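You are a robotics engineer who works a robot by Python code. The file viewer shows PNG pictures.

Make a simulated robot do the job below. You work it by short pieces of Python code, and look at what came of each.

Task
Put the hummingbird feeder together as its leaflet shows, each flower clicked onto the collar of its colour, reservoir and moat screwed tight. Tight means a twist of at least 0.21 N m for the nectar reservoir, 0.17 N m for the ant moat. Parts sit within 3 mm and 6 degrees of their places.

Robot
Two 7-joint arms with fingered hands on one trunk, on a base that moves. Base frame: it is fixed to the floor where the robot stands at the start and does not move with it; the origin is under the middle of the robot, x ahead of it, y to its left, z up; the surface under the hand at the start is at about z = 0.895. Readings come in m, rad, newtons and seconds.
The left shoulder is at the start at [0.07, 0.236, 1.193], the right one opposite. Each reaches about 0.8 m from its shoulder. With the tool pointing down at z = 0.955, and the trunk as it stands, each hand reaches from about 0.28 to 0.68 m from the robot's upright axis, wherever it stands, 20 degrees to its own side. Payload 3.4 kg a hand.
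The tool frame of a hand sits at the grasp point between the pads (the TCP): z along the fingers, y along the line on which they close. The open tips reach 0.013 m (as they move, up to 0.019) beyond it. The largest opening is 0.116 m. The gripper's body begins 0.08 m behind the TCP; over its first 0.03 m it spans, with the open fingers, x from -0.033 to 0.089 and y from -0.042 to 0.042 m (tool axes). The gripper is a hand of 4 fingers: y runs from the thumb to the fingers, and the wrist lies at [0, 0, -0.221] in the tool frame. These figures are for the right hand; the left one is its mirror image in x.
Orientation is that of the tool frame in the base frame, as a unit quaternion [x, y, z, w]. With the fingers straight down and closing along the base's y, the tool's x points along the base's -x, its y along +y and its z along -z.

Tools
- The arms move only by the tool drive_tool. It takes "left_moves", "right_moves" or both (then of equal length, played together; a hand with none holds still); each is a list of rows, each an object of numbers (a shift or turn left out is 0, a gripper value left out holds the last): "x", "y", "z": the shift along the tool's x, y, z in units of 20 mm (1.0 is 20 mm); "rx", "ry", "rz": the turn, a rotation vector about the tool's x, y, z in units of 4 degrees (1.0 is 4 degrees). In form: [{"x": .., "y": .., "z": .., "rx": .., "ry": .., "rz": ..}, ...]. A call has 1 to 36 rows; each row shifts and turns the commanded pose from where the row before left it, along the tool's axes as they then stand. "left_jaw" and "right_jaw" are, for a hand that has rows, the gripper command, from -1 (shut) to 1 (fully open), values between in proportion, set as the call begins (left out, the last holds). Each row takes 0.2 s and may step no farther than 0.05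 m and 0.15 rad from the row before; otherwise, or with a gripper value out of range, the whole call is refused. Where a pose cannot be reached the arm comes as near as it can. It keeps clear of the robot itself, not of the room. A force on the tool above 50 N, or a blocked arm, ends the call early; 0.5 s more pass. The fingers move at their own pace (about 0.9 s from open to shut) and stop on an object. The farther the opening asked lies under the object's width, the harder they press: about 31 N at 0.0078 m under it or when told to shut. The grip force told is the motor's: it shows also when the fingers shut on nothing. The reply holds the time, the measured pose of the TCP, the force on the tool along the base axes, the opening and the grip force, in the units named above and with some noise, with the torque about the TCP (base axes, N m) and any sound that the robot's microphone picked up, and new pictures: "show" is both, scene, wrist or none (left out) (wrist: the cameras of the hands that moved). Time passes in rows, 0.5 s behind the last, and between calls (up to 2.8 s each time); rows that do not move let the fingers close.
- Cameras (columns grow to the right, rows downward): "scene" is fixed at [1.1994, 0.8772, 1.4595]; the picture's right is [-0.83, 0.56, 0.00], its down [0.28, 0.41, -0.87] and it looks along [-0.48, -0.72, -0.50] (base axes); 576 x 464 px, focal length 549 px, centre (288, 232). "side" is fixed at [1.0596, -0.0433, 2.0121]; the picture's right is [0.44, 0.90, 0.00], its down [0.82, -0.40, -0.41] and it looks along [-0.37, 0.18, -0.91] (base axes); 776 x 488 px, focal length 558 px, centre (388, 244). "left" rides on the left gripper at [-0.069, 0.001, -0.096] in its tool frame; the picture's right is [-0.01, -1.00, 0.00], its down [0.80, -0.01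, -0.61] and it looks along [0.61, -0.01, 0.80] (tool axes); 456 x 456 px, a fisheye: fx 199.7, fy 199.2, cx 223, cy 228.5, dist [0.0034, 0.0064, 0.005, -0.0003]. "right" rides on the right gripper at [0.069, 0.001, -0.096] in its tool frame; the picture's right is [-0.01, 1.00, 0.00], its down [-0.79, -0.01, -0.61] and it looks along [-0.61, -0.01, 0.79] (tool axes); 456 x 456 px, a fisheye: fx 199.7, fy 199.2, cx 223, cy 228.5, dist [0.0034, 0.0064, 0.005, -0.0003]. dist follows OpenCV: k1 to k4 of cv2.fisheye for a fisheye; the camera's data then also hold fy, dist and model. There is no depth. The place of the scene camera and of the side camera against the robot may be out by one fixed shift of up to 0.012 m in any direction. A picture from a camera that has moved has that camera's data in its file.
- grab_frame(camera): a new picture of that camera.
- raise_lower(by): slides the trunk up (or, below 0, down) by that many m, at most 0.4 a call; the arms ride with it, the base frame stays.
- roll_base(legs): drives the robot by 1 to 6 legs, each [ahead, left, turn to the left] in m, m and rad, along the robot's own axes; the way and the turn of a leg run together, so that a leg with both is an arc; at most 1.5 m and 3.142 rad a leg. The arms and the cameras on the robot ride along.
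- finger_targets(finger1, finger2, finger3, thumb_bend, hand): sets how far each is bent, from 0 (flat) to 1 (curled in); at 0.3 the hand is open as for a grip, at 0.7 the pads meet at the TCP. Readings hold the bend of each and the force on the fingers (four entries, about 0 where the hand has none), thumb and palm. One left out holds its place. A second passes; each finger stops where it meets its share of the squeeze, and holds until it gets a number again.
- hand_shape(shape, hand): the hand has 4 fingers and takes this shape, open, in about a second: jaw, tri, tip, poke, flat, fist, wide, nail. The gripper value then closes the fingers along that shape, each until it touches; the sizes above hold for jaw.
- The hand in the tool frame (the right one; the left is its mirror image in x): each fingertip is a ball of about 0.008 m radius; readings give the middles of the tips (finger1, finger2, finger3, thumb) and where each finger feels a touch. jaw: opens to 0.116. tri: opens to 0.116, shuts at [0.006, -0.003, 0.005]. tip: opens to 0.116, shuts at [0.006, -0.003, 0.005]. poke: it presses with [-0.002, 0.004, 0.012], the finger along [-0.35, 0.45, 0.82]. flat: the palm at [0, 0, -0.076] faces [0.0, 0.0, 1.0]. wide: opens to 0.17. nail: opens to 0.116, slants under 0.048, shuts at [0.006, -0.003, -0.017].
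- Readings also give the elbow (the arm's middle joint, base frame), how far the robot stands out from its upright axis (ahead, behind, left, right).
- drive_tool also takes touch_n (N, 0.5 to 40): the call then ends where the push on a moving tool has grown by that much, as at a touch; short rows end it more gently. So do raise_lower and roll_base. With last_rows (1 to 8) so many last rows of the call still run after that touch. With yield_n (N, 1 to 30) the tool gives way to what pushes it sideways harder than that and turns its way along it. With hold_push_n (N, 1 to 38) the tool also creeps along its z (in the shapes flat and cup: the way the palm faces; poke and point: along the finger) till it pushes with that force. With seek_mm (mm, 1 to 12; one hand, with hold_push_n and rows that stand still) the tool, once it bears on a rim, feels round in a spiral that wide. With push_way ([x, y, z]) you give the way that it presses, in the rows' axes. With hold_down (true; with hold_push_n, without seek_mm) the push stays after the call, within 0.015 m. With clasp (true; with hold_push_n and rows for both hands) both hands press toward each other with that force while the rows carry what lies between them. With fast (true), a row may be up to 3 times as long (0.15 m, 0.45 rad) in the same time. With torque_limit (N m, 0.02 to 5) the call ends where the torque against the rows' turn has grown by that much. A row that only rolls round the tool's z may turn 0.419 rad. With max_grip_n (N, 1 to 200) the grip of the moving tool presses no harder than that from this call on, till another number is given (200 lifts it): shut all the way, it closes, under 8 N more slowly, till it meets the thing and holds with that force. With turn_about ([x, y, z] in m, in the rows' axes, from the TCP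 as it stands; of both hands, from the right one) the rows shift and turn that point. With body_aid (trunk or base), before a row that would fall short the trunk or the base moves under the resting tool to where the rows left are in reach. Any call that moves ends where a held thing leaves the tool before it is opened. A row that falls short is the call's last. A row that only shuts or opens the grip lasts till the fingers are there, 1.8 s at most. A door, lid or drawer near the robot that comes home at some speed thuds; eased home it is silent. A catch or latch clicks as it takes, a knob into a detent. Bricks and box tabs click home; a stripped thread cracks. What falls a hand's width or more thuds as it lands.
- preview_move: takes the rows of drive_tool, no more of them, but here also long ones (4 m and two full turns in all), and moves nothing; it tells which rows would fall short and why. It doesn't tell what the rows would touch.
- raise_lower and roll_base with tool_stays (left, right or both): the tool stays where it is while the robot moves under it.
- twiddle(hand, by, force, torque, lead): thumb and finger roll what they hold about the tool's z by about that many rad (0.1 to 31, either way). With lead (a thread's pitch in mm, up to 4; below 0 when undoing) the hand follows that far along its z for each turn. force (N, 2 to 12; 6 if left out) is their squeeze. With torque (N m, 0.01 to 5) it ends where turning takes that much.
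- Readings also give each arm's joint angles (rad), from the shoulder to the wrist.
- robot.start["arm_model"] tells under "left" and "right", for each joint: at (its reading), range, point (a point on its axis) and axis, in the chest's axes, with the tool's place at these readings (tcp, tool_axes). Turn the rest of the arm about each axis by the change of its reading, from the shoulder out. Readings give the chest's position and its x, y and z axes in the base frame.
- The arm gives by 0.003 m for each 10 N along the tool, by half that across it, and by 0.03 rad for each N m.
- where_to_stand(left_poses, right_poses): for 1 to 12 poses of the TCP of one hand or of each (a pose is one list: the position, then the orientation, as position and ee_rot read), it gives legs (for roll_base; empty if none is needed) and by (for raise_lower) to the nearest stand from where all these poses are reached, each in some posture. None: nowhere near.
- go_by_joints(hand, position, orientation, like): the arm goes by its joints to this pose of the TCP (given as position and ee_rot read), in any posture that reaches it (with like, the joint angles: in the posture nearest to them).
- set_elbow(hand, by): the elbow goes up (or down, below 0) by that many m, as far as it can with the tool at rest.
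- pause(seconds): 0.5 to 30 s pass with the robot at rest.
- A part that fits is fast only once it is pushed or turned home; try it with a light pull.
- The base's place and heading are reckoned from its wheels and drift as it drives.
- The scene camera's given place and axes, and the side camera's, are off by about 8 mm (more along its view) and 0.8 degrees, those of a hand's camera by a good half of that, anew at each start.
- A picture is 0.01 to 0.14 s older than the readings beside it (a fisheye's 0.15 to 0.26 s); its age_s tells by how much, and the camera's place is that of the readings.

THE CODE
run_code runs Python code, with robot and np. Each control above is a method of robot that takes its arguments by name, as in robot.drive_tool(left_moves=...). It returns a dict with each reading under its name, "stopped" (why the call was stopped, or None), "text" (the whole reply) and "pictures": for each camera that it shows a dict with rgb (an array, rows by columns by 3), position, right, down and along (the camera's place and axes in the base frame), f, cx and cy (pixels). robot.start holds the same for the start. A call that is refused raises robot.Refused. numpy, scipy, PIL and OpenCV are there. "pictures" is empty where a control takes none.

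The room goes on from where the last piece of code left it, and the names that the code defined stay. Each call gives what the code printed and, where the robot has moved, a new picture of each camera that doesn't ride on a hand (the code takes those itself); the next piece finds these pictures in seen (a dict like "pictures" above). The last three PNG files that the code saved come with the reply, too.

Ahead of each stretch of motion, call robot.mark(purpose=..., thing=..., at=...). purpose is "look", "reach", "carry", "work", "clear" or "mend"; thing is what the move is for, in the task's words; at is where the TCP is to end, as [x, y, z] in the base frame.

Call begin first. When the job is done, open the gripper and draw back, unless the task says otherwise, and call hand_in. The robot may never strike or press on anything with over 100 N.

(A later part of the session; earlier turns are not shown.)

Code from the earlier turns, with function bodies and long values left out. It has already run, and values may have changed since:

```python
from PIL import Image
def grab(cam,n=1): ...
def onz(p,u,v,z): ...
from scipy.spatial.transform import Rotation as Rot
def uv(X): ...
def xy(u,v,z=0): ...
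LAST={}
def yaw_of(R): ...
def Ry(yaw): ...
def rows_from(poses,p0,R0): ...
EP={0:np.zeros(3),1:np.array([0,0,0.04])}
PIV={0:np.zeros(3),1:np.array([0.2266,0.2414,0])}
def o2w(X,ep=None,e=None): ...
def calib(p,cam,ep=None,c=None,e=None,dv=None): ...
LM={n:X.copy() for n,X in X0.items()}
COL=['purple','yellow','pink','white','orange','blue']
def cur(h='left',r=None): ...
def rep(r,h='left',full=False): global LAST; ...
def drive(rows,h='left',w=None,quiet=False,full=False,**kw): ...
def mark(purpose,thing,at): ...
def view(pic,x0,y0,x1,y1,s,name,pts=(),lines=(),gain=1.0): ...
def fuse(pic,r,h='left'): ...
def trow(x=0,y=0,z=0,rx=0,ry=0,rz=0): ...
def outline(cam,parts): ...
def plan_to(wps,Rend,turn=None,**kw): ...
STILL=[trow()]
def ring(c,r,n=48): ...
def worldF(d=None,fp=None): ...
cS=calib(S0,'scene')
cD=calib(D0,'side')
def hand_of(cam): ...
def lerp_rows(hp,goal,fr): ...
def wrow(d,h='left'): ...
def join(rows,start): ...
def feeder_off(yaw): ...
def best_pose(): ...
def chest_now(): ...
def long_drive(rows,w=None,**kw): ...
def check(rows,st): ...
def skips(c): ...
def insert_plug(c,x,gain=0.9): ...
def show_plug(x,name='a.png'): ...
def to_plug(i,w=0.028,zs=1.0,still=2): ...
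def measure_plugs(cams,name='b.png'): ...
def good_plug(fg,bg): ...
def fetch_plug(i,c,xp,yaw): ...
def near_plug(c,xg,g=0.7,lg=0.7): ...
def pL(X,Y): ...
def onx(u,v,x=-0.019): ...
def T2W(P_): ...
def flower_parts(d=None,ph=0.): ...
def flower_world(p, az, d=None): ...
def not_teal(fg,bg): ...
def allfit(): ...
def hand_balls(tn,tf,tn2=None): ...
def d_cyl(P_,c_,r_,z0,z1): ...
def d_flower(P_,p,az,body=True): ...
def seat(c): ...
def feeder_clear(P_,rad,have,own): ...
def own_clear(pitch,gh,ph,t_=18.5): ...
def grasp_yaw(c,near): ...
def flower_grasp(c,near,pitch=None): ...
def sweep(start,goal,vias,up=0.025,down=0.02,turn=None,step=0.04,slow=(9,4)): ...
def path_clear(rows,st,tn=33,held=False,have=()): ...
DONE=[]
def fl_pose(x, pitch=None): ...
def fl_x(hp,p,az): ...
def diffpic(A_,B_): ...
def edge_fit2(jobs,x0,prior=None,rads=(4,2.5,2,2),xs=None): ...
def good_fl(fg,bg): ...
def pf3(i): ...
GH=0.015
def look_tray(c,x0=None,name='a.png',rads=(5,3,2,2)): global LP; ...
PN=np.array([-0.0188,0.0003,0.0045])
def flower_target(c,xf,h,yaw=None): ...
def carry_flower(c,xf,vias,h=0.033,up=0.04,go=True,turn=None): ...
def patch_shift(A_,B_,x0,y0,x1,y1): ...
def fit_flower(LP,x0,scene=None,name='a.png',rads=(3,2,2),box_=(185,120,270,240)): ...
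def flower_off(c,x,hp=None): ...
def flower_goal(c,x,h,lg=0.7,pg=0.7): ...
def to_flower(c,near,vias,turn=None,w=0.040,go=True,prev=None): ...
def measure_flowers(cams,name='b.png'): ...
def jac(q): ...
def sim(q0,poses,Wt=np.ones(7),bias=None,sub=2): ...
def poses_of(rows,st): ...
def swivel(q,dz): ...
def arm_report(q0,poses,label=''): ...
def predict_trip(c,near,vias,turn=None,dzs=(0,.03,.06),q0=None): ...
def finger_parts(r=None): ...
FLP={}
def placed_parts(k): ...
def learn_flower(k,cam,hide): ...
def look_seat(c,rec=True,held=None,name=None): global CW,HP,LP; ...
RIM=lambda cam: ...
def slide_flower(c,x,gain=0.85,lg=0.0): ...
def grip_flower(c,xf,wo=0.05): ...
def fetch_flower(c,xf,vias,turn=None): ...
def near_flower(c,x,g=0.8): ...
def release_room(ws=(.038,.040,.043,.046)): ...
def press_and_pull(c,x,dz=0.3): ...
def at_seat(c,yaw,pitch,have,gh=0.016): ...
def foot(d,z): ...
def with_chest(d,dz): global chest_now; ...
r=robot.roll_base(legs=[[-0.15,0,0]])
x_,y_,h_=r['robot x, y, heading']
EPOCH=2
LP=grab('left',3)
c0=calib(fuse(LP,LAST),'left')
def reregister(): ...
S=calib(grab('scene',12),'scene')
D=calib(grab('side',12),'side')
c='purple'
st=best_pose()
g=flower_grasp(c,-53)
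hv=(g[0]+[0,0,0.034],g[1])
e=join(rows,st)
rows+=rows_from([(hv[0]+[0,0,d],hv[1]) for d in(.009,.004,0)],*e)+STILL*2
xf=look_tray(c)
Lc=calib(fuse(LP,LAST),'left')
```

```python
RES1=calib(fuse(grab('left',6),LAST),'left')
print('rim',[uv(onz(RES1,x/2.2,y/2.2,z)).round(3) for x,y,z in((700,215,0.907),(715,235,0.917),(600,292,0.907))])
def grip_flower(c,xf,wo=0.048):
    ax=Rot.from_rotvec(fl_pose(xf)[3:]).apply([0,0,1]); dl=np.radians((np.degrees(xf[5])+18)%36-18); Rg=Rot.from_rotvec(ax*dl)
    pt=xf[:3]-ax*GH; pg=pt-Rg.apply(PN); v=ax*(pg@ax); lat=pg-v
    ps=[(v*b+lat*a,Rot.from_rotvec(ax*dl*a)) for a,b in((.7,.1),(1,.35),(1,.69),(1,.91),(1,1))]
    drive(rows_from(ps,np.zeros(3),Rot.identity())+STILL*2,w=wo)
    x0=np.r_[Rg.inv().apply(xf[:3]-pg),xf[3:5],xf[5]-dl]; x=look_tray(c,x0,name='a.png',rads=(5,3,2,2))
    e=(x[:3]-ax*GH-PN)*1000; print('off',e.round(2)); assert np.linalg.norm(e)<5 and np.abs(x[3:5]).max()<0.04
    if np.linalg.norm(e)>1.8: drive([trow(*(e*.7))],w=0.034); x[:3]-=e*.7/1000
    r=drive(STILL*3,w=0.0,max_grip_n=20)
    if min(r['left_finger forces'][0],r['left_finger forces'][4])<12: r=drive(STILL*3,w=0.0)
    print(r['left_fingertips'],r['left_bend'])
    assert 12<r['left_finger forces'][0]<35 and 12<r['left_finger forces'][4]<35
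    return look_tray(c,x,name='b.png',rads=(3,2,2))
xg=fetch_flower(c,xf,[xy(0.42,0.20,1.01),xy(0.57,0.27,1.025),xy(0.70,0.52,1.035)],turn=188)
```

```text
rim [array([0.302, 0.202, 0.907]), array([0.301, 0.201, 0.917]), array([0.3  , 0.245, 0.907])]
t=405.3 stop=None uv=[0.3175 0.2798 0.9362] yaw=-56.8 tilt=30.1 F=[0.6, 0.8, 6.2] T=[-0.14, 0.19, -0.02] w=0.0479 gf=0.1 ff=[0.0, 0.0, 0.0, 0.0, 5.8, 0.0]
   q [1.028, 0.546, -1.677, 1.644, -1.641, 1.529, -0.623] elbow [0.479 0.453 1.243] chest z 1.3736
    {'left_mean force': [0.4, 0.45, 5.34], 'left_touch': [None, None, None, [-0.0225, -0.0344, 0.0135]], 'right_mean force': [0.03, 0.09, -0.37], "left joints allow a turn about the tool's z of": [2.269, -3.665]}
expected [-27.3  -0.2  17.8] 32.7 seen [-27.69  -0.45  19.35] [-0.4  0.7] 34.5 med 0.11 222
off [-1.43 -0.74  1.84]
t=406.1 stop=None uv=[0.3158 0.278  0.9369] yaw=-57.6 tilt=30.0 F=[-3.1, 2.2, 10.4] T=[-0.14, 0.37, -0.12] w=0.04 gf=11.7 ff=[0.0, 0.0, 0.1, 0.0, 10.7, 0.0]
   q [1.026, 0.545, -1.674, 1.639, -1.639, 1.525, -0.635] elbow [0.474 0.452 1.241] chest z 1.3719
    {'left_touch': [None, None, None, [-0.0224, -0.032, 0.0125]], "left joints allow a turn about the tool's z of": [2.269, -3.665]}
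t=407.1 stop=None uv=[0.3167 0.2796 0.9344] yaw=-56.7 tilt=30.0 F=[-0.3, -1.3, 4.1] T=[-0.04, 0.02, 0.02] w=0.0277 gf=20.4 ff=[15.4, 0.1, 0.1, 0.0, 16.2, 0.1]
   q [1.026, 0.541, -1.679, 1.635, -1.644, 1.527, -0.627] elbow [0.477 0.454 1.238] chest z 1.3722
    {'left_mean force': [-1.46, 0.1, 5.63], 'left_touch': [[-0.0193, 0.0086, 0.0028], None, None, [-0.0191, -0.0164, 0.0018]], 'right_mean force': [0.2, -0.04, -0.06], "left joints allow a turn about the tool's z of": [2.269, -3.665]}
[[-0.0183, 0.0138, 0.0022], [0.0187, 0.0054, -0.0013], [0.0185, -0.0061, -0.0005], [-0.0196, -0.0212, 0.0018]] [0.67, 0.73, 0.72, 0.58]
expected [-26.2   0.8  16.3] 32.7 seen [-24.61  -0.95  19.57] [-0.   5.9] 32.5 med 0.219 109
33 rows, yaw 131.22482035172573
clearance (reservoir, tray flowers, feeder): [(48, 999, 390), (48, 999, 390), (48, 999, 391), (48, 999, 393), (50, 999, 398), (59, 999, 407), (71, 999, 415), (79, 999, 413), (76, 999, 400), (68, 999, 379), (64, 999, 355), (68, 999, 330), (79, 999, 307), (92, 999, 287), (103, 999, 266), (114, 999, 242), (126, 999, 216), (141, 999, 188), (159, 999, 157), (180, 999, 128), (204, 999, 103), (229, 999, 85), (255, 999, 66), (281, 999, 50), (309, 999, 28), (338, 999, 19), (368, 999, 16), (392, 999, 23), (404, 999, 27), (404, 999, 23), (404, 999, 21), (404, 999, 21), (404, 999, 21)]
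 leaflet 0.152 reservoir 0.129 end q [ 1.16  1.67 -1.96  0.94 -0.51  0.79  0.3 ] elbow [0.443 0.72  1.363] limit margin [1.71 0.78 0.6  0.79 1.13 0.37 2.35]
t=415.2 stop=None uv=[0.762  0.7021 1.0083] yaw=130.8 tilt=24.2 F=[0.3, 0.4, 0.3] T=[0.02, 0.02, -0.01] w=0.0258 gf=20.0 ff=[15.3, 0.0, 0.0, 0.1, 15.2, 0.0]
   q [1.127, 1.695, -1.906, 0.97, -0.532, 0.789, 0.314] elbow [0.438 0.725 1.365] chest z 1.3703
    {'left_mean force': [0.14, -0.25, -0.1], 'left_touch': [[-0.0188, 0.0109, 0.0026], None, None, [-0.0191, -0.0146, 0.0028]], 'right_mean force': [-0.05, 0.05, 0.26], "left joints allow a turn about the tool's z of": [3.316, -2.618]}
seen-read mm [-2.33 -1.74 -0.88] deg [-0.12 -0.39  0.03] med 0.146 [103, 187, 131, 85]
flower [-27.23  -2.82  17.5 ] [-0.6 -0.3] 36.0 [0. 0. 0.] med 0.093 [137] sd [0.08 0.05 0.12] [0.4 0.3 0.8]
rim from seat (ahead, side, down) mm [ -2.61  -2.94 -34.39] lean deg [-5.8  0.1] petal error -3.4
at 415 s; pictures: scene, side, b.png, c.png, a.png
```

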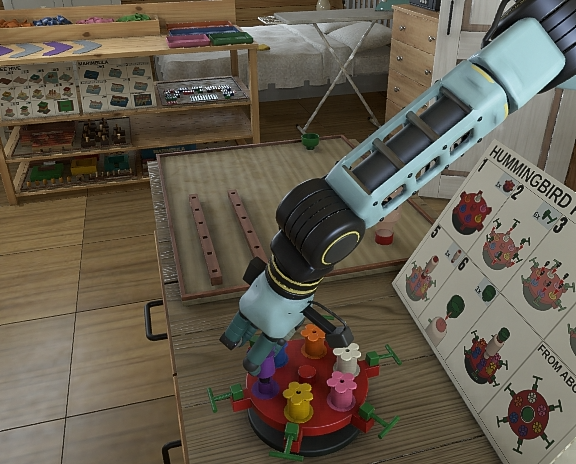

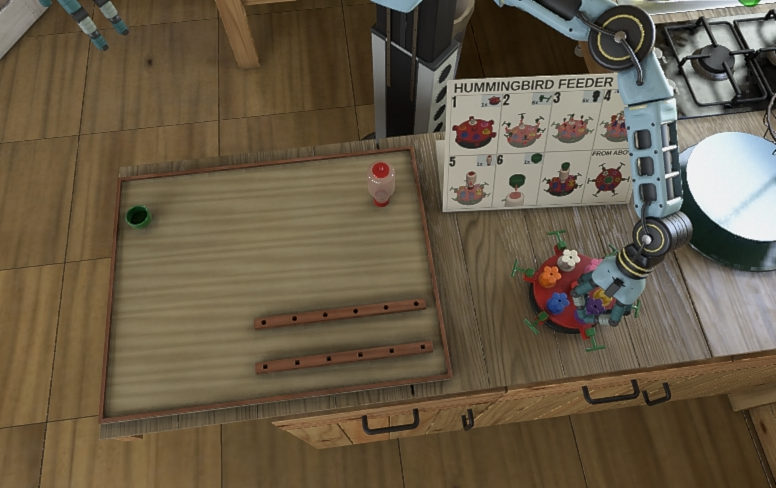

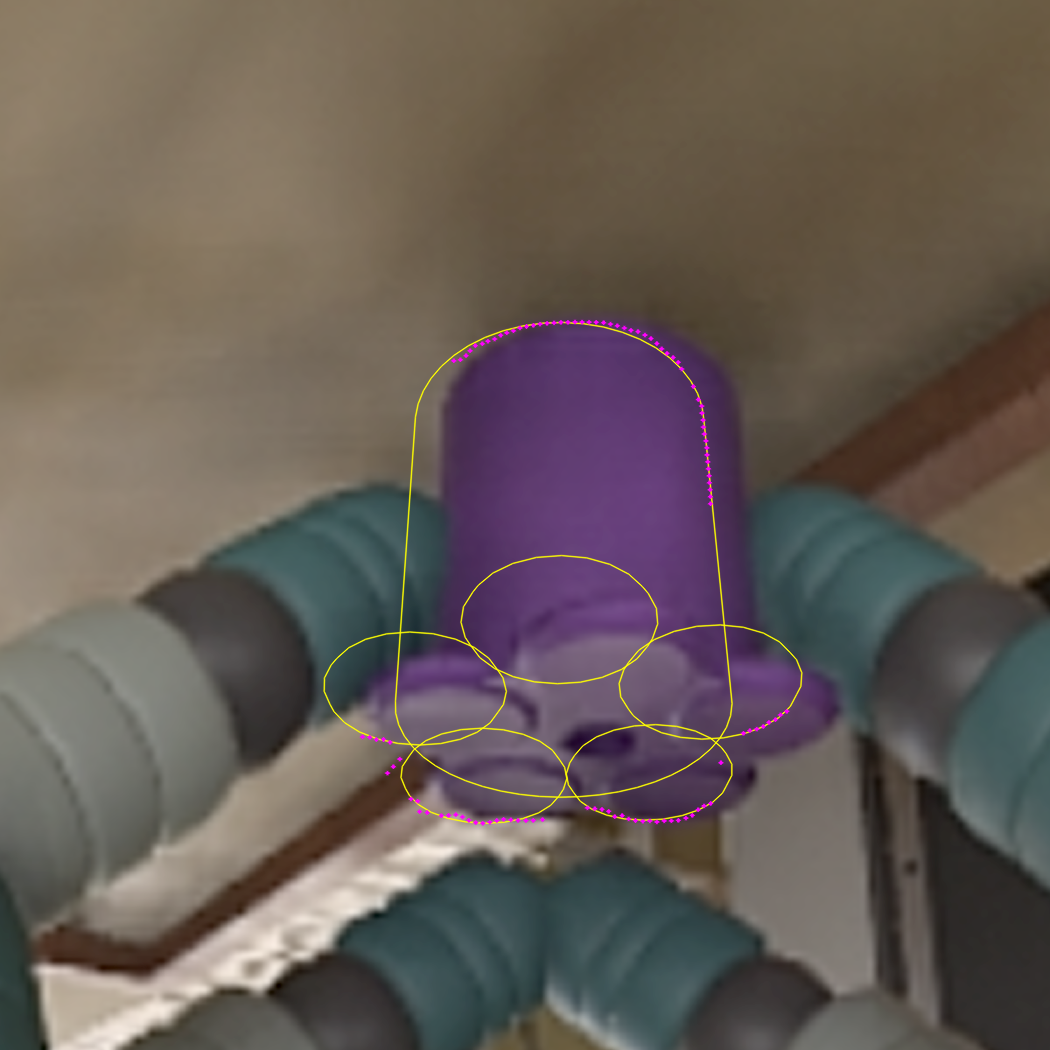

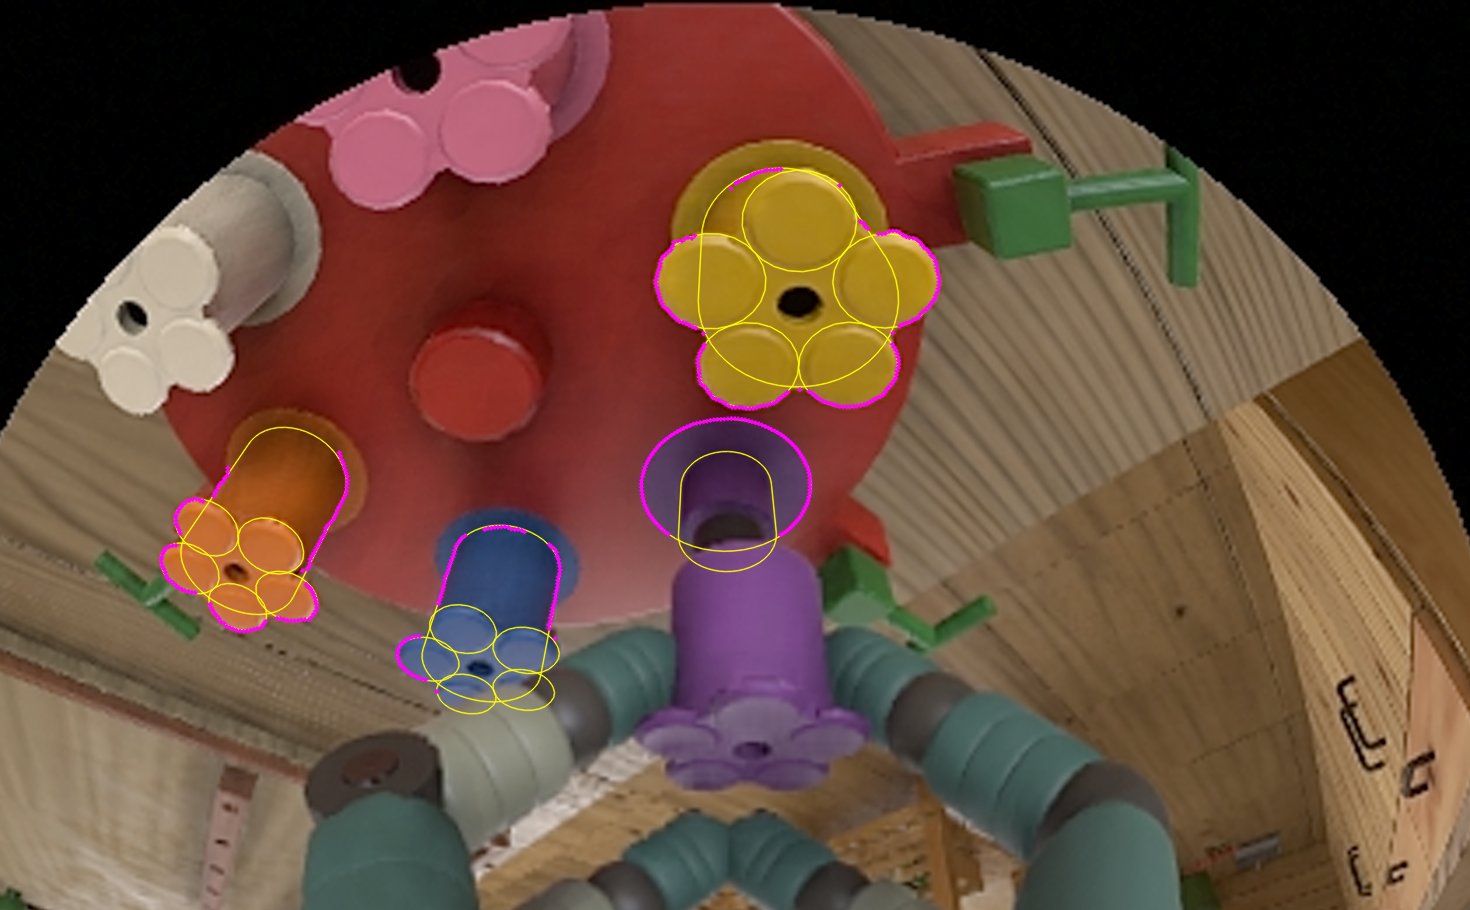

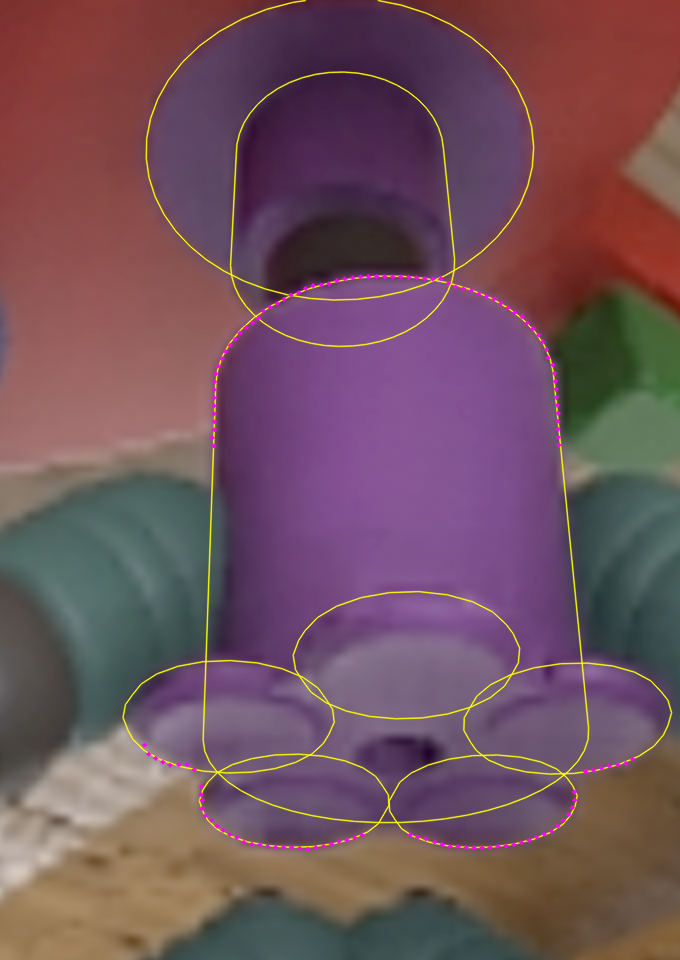

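```python
D=calib(grab('side',4),'side'); print('tray shift px',patch_shift(cD,D,105,380,200,430),patch_shift(cD,D,420,340,465,390))
def near_flower(c,x,g=0.8,lg=0.7,pg=0.8,h=0.0195):
    o=flower_off(c,x)[0]; goal=flower_goal(c,x,h,lg=lg,pg=pg); goal=(goal[0]+(1-g)*Ry(yaw_of(HP[1])).apply([o[0]/1000,o[1]/1000,0]),goal[1])
    mid=(goal[0]+[0,0,-o[2]/1000-h-0.002],goal[1])
    rows=lerp_rows(HP,mid,[(.3,.3),(.7,.7),(1,1)])+rows_from([(mid[0]+(goal[0]-mid[0])*f_,goal[1]) for f_ in(.15,.55,.87,1)],*mid)
    drive(rows+STILL*2); look_seat(c,held=x,name='b.png'); return flower_off(c,x)
o=near_flower(c,xg,g=0.8,lg=0.97,pg=0.9); x2=fit_flower(LP,xg,rads=(2,2)); o2=flower_off(c,x2)
```

```text
tray shift px (array([ 0.02, -0.21], dtype=float32), 0.984) (array([0.14, 0.12], dtype=float32), 0.73)
rim from seat (ahead, side, down) mm [ -2.61  -2.94 -34.39] lean deg [-5.8  0.1] petal error -3.4
t=417.7 stop=None uv=[0.7583 0.702  0.9967] yaw=133.9 tilt=30.0 F=[0.0, -0.3, 0.1] T=[-0.02, 0.01, 0.02] w=0.0258 gf=19.9 ff=[15.0, 0.1, 0.0, 0.0, 15.1, 0.1]
   q [1.157, 1.71, -2.035, 1.012, -0.274, 0.681, 0.155] elbow [0.435 0.73  1.364] chest z 1.3703
    {'left_mean force': [0.74, -0.05, 0.06], 'left_touch': [[-0.019, 0.0104, 0.0018], None, None, [-0.0198, -0.0153, 0.0031]], 'right_mean force': [-0.03, 0.27, -0.27], "left joints allow a turn about the tool's z of": [3.316, -2.793]}
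seen-read mm [-1.98 -1.91 -2.32] deg [-0.05 -0.45  0.1 ] med 0.177 [54, 264, 149, 80]
rim from seat (ahead, side, down) mm [ -0.31   0.89 -20.25] lean deg [0. 0.] petal error -0.5
flower [-27.33  -2.76  17.28] [-1.5 -0.4] 37.9 [0. 0. 0.] med 0.1 [136] sd [0.1  0.05 0.14] [0.3 0.3 0.6]
rim from seat (ahead, side, down) mm [ -0.51   0.95 -20.39] lean deg [-0.   0.9] petal error -2.3
at 418 s; pictures: scene, side, b.png, a.png
```

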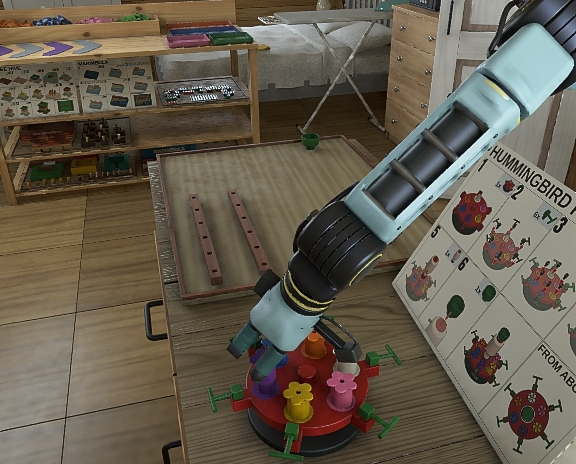

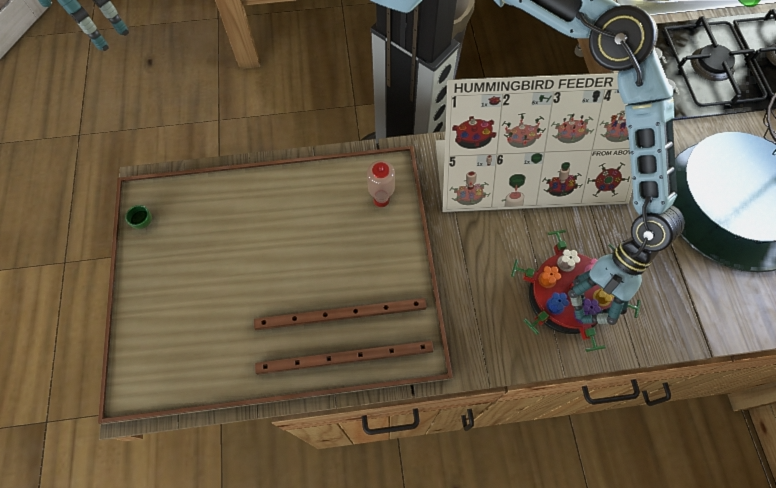

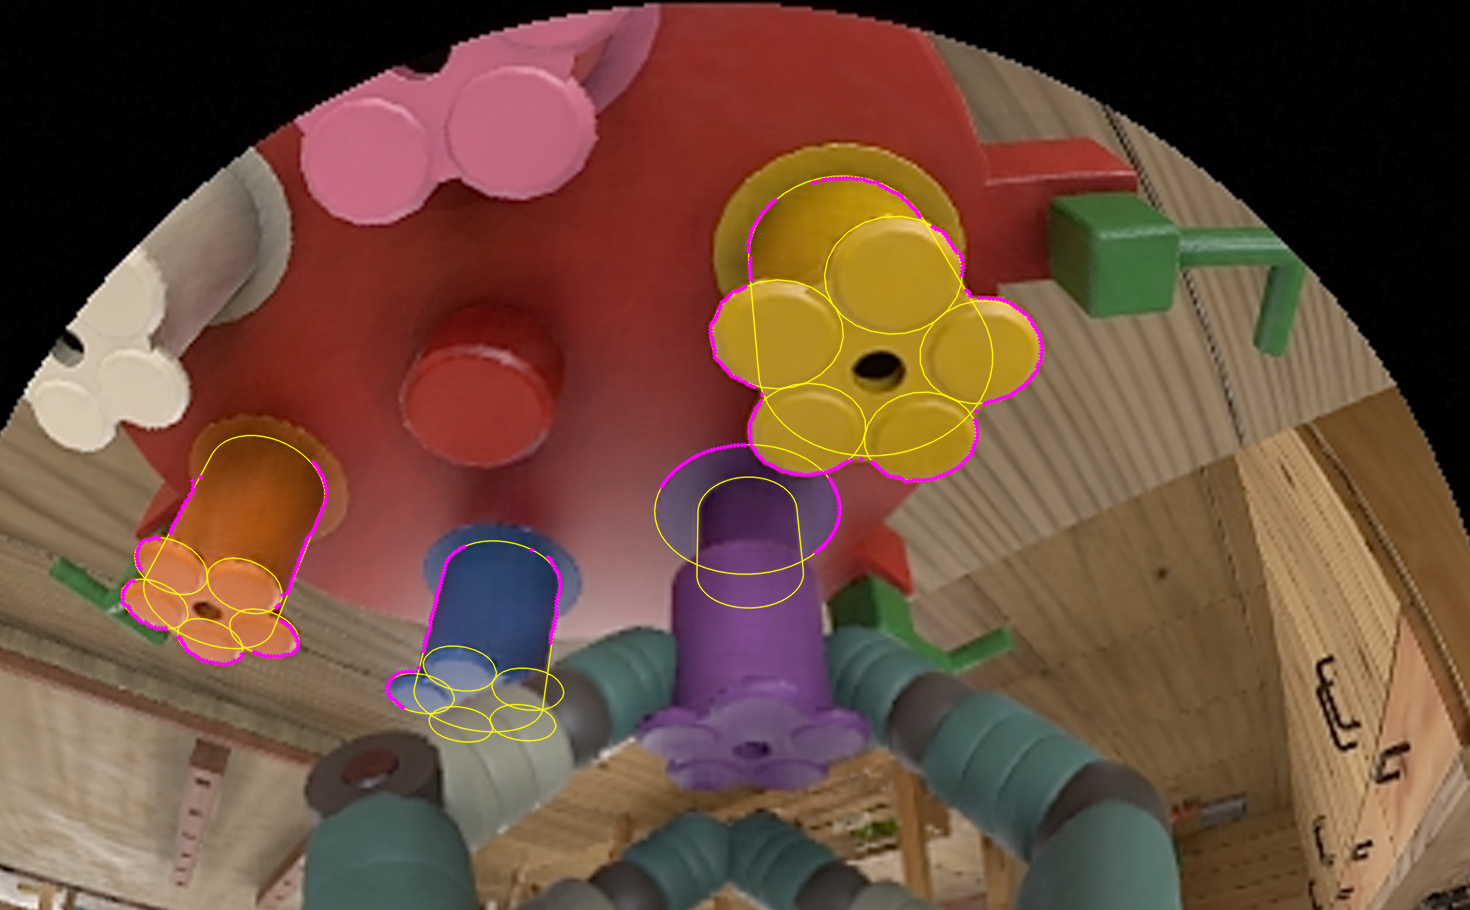

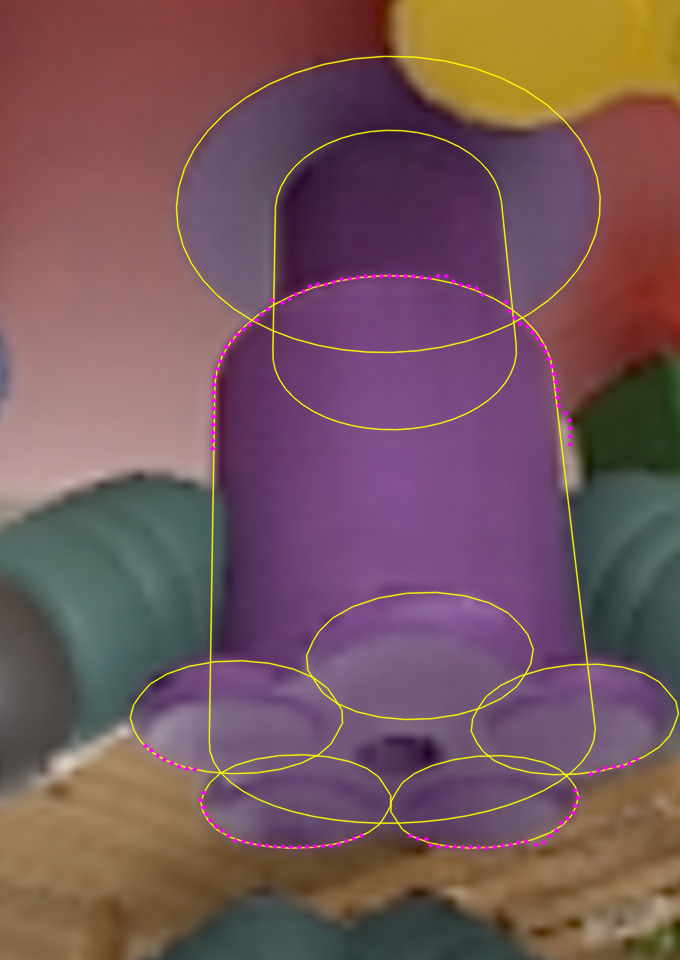

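```python
gl=flower_goal(c,xg,0.001,0,0); fpts=np.vstack(finger_parts()); print('fingers at the seat',feeder_clear(gl[0]+gl[1].apply(fpts),0,DONE,c))
r,o=slide_flower(c,xg,gain=0.8)
if o[0][2]>-5 and np.hypot(*o[0][:2])<1.6:
    res=press_and_pull(c,xg,max(0.3,-o[0][2]-2.5)); print(res)
x2=fit_flower(LP,xg,rads=(2,2)); o2=flower_off(c,x2)
release_room()
```

```text
fingers at the seat (np.float64(8.6), 'perch')
t=420.5 stop=None uv=[0.7609 0.703  0.9774] yaw=134.1 tilt=30.0 F=[-0.8, -0.5, 1.5] T=[0.04, -0.02, 0.02] w=0.0259 gf=20.2 ff=[16.2, 0.0, 0.0, 0.0, 15.0, 0.0]
   q [1.147, 1.635, -2.131, 0.934, -0.098, 0.681, 0.047] elbow [0.442 0.714 1.355] chest z 1.37
    {'left_touch': [[-0.019, 0.0092, 0.0021], None, None, [-0.0184, -0.0146, 0.0024]], "left joints allow a turn about the tool's z of": [2.967, -2.967]}
seen-read mm [-1.98 -2.38 -0.19] deg [ 0.11 -0.36  0.1 ] med 0.222 [18, 288, 171, 38]
rim from seat (ahead, side, down) mm [-0.27 -0.64 -2.08] lean deg [-0.2 -0. ] petal error -0.4
t=422.2 stop=None uv=[0.7605 0.7038 0.976 ] yaw=133.9 tilt=29.9 F=[-1.9, -1.4, 8.8] T=[0.11, 0.05, 0.02] w=0.0258 gf=20.3 ff=[18.5, 0.0, 0.0, 0.0, 15.9, 0.0]
   q [1.136, 1.614, -2.152, 0.909, -0.052, 0.686, 0.024] elbow [0.448 0.711 1.356] chest z 1.3702
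    {'left_mean force': [-2.02, -0.74, 8.53], 'left_touch': [[-0.019, 0.0103, 0.0026], None, None, [-0.0174, -0.0152, 0.0015]], 'right_mean force': [-0.14, 0.13, -0.1], "left joints allow a turn about the tool's z of": [2.967, -2.967], 'heard': 'snap'}
snap: True
t=423.8 stop=None uv=[0.759  0.7027 0.9762] yaw=134.3 tilt=29.8 F=[-2.6, -0.2, -0.2] T=[0.01, 0.02, 0.08] w=0.0258 gf=20.0 ff=[16.7, 0.1, 0.0, 0.1, 14.4, 0.0]
   q [1.141, 1.632, -2.133, 0.93, -0.093, 0.682, 0.049] elbow [0.445 0.716 1.355] chest z 1.37
    {'left_mean force': [-3.11, -0.31, -0.42], 'left_touch': [[-0.019, 0.0101, 0.0023], None, None, [-0.0195, -0.0151, 0.0026]], 'right_mean force': [-0.19, -0.02, 0.15], "left joints allow a turn about the tool's z of": [3.142, -2.967]}
seen-read mm [-1.31 -2.19 -0.7 ] deg [ 0.13 -0.3   0.07] med 0.215 [21, 290, 174, 41]
rim from seat (ahead, side, down) mm [-0.44 -0.42 -0.75] lean deg [-0.5  0.2] petal error -0.3
-0.42
flower [-26.98  -2.32  17.66] [-0.4  0.7] 36.6 [0. 0. 0.] med 0.12 [102] sd [0.14 0.07 0.19] [0.4 0.3 0.7]
rim from seat (ahead, side, down) mm [-0.14  0.08 -0.73] lean deg [ 0.5 -0.1] petal error -0.9
0.038 own -1.0 others (np.float64(2.3), 'blue')
0.04 own -0.0 others (np.float64(1.5), 'blue')
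0.043 own 1.4 others (np.float64(0.4), 'blue')
0.046 own 2.9 others (np.float64(-0.5), 'blue')
at 424 s; pictures: scene, side, a.png
```

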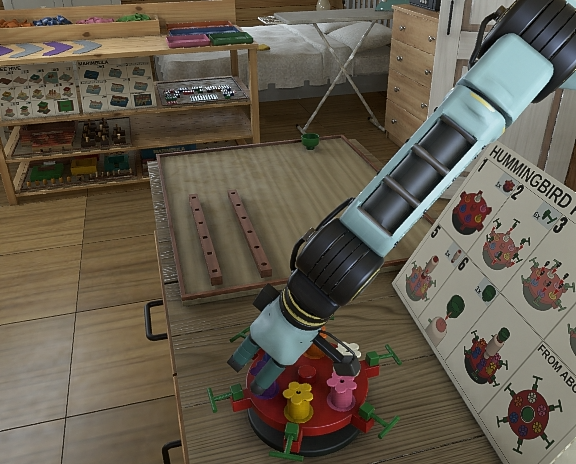

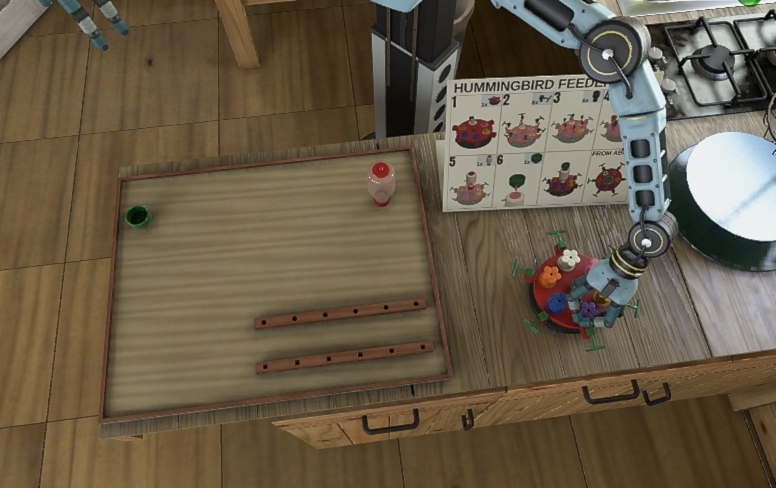

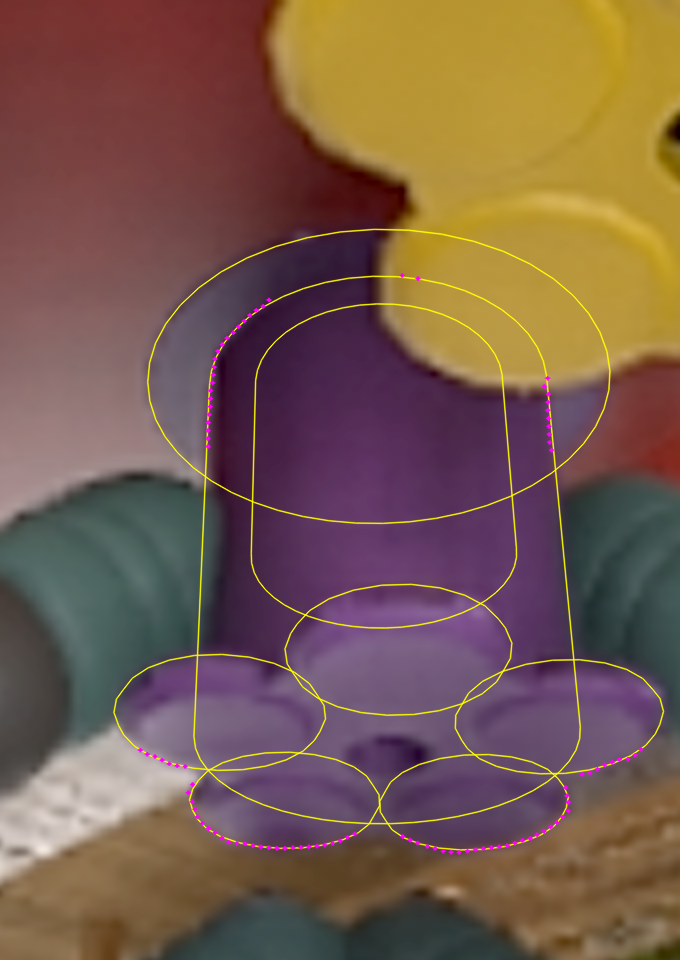

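```python
r=drive([wrow([-0.4,0,1.1])]+STILL*2); look_seat(c,rec=False,held=x2); flower_off(c,x2); release_room((.04,.042))
RP=LM['stud'].copy(); RP[2]=0.9072
prof=np.array([[15.5,0],[15.5,15],[14,15.1],[17,32],[26.5,52],[26.5,118],[22,125],[16.5,126],[16.5,129],[3.3,129],[3.3,139]])/1000
def sil_lines(cam,p,prof):
    d=p-cam['position']; e=np.cross([0,0,1],d); e/=np.linalg.norm(e)
    return [np.array([p+s*e*r_+[0,0,z_] for r_,z_ in prof]) for s in(1,-1)]+[ring(p+[0,0,z_],r_,49)[list(range(49))+[0]] for r_,z_ in prof[[0,1,8,10]]]
Image.fromarray(np.hstack([view(RES1,0,130,115,330,5.5,None,lines=sil_lines(RES1,RP,prof),gain=1.3),view(cS,362,168,414,252,1100/84,None,lines=sil_lines(cS,RP,prof),gain=1.3)[:1100]])).save('a.png')
view(RES1,10,280,80,330,16,'b.png',gain=1.3)
```

```text
t=425.1 stop=None uv=[0.7589 0.7025 0.9764] yaw=134.2 tilt=29.7 F=[-2.4, 1.8, -2.4] T=[-0.01, -0.01, -0.01] w=0.0258 gf=20.1 ff=[15.9, 0.0, 0.0, 0.0, 14.4, 0.0]
   q [1.143, 1.637, -2.128, 0.939, -0.103, 0.677, 0.054] elbow [0.446 0.716 1.357] chest z 1.37
    {'left_mean force': [-2.23, 1.12, -1.81], 'left_touch': [[-0.0189, 0.0096, 0.0026], None, None, [-0.0193, -0.0157, 0.0032]], 'right_mean force': [0.2, -0.15, 0.05], "left joints allow a turn about the tool's z of": [3.142, -2.967]}
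seen-read mm [-1.32 -2.14 -0.62] deg [ 0.05 -0.35  0.07] med 0.223 [21, 288, 173, 42]
rim from seat (ahead, side, down) mm [ 0.02  0.17 -0.98] lean deg [ 0.6 -0.1] petal error -0.9
0.04 own -0.1 others (np.float64(1.6), 'blue')
0.042 own 0.9 others (np.float64(0.9), 'blue')
at 425 s; pictures: scene, side, a.png, b.png
```

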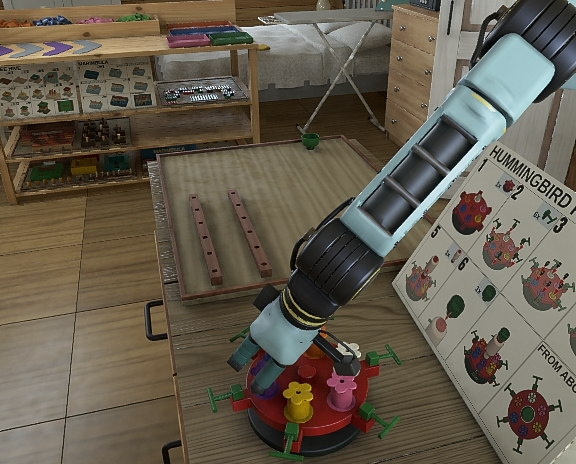

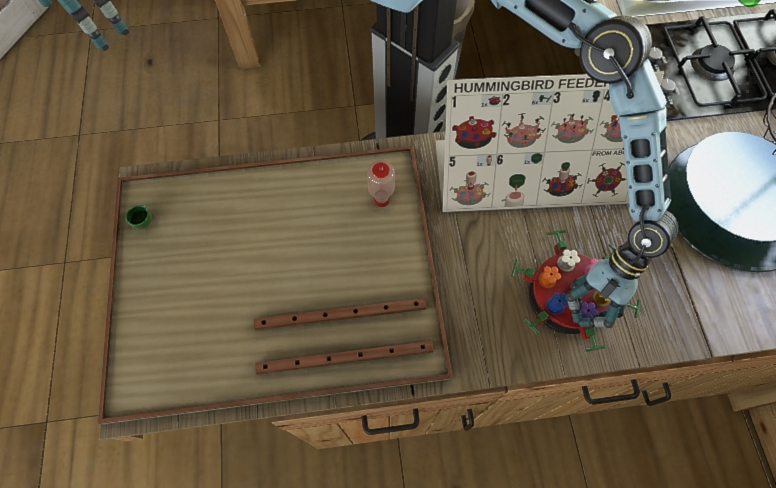

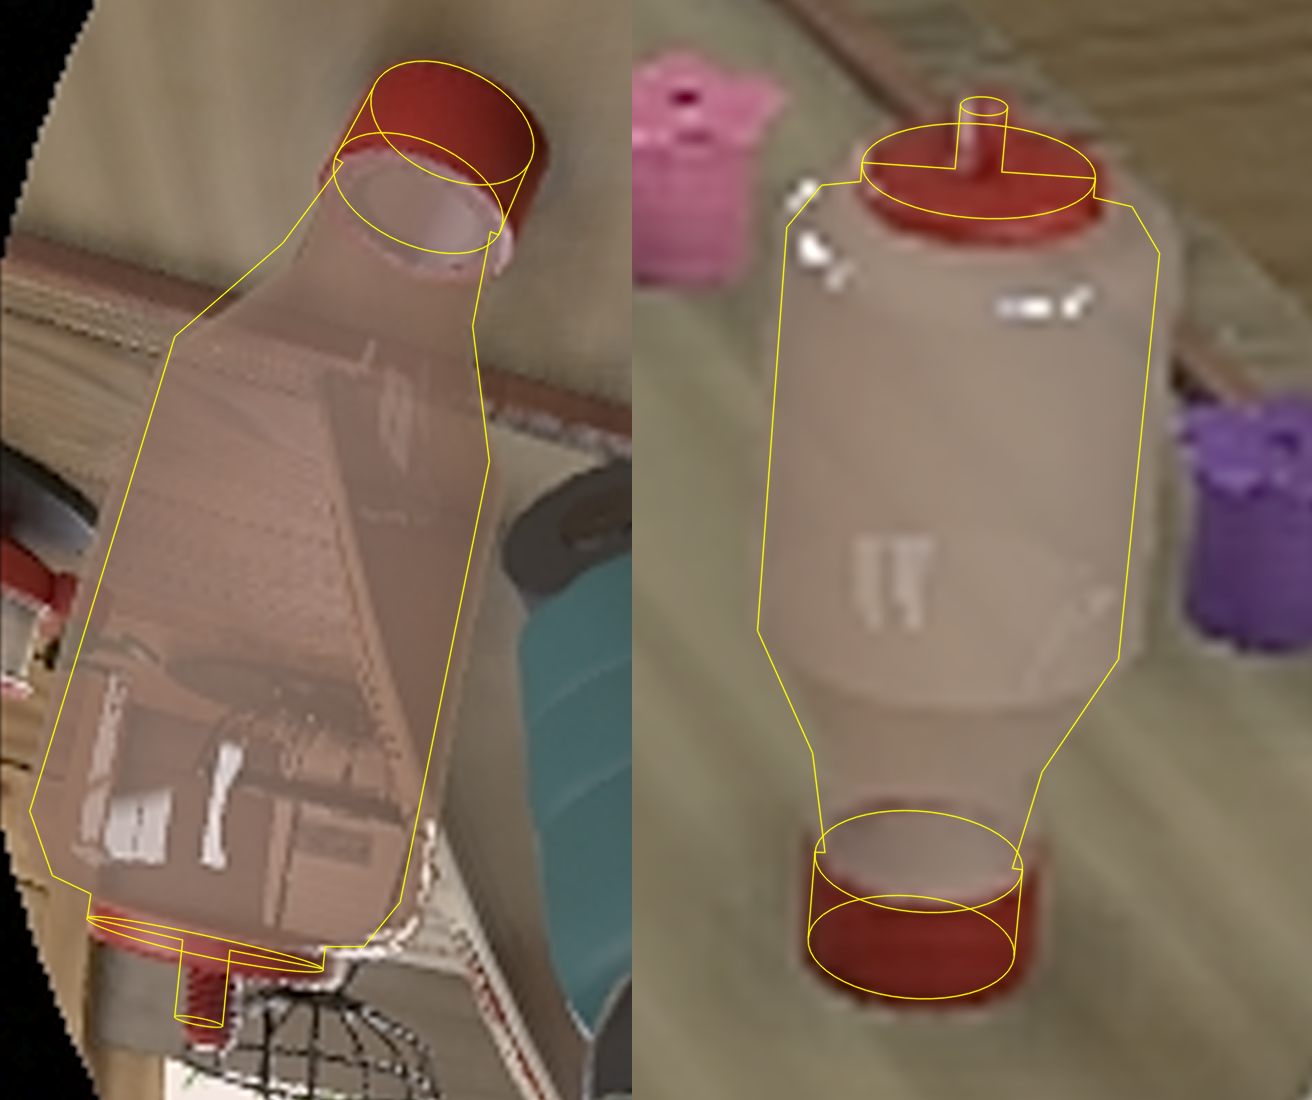

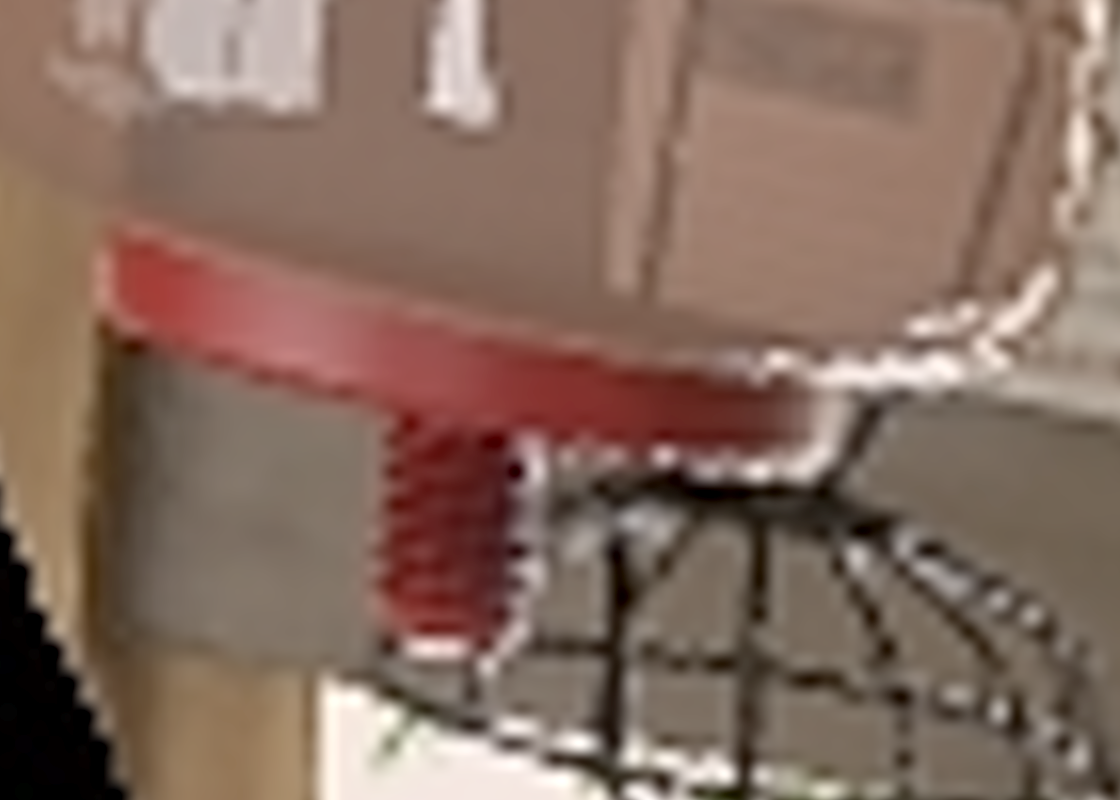

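```python
print(prof, RP, LM)
S=calib(grab('scene',4),'scene'); D=calib(grab('side',4),'side')
Image.fromarray(S['rgb']).resize((1152,928),Image.BICUBIC).save('a.png'); Image.fromarray(D['rgb']).resize((1552,976),Image.BICUBIC).save('b.png')
Image.fromarray(grab('left',3)['rgb']).resize((912,912),Image.BICUBIC).save('c.png')
```

```text
[[0.0155 0.    ]
 [0.0155 0.015 ]
 [0.014  0.0151]
 [0.017  0.032 ]
 [0.0265 0.052 ]
 [0.0265 0.118 ]
 [0.022  0.125 ]
 [0.0165 0.126 ]
 [0.0165 0.129 ]
 [0.0033 0.129 ]
 [0.0033 0.139 ]] [0.5159 0.1954 0.9072] {'c_orange': array([0.8463, 0.4103, 0.9622]), 'c_white': array([0.8326, 0.4643, 0.9622]), 'c_pink': array([0.8728, 0.5029, 0.9622]), 'c_yellow': array([0.926 , 0.4877, 0.9622]), 'c_purple': array([0.9396, 0.4336, 0.9622]), 'c_blue': array([0.8995, 0.3951, 0.9622]), 's_orange': array([0.8205, 0.3855, 0.9459]), 's_white': array([0.7981, 0.4743, 0.9458]), 's_pink': array([0.8639, 0.5379, 0.9458]), 's_yellow': array([0.9518, 0.5128, 0.9458]), 's_purple': array([0.9739, 0.424 , 0.9458]), 's_blue': array([0.9081, 0.3605, 0.9459]), 'neck': array([0.8859, 0.4492, 0.9586]), 'perch0': array([ 0.7551, -0.1676,  0.9387]), 'perch1': array([ 0.7752, -0.1093,  0.9387]), 'perch2': array([ 0.7954, -0.0508,  0.9387]), 'perch3': array([0.815 , 0.0075, 0.9387]), 'perch4': array([0.8344, 0.0662, 0.9387]), 'perch5': array([0.8541, 0.1248, 0.9387]), 'plug0': array([ 0.6698, -0.139 ,  0.9323]), 'plug1': array([ 0.6893, -0.081 ,  0.9323]), 'plug2': array([ 0.7093, -0.0225,  0.9323]), 'plug3': array([0.7292, 0.0362, 0.9323]), 'plug4': array([0.749 , 0.095 , 0.9323]), 'plug5': array([0.7685, 0.1536, 0.9323]), 'f_blue': array([ 0.5672, -0.3202,  0.9388]), 'f_white': array([ 0.463 , -0.1568,  0.9388]), 'f_orange': array([ 0.5053, -0.1035,  0.9388]), 'f_yellow':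 array([ 0.3902, -0.1128,  0.9388]), 'f_pink': array([ 0.3819, -0.0132,  0.9388]), 'f_purple': array([0.3943, 0.1486, 0.9388]), 'moat': array([ 0.336 , -0.2979,  0.94  ]), 'stud': array([0.5159, 0.1954, 1.0461])}
at 425 s; pictures: a.png, b.png, c.png
```

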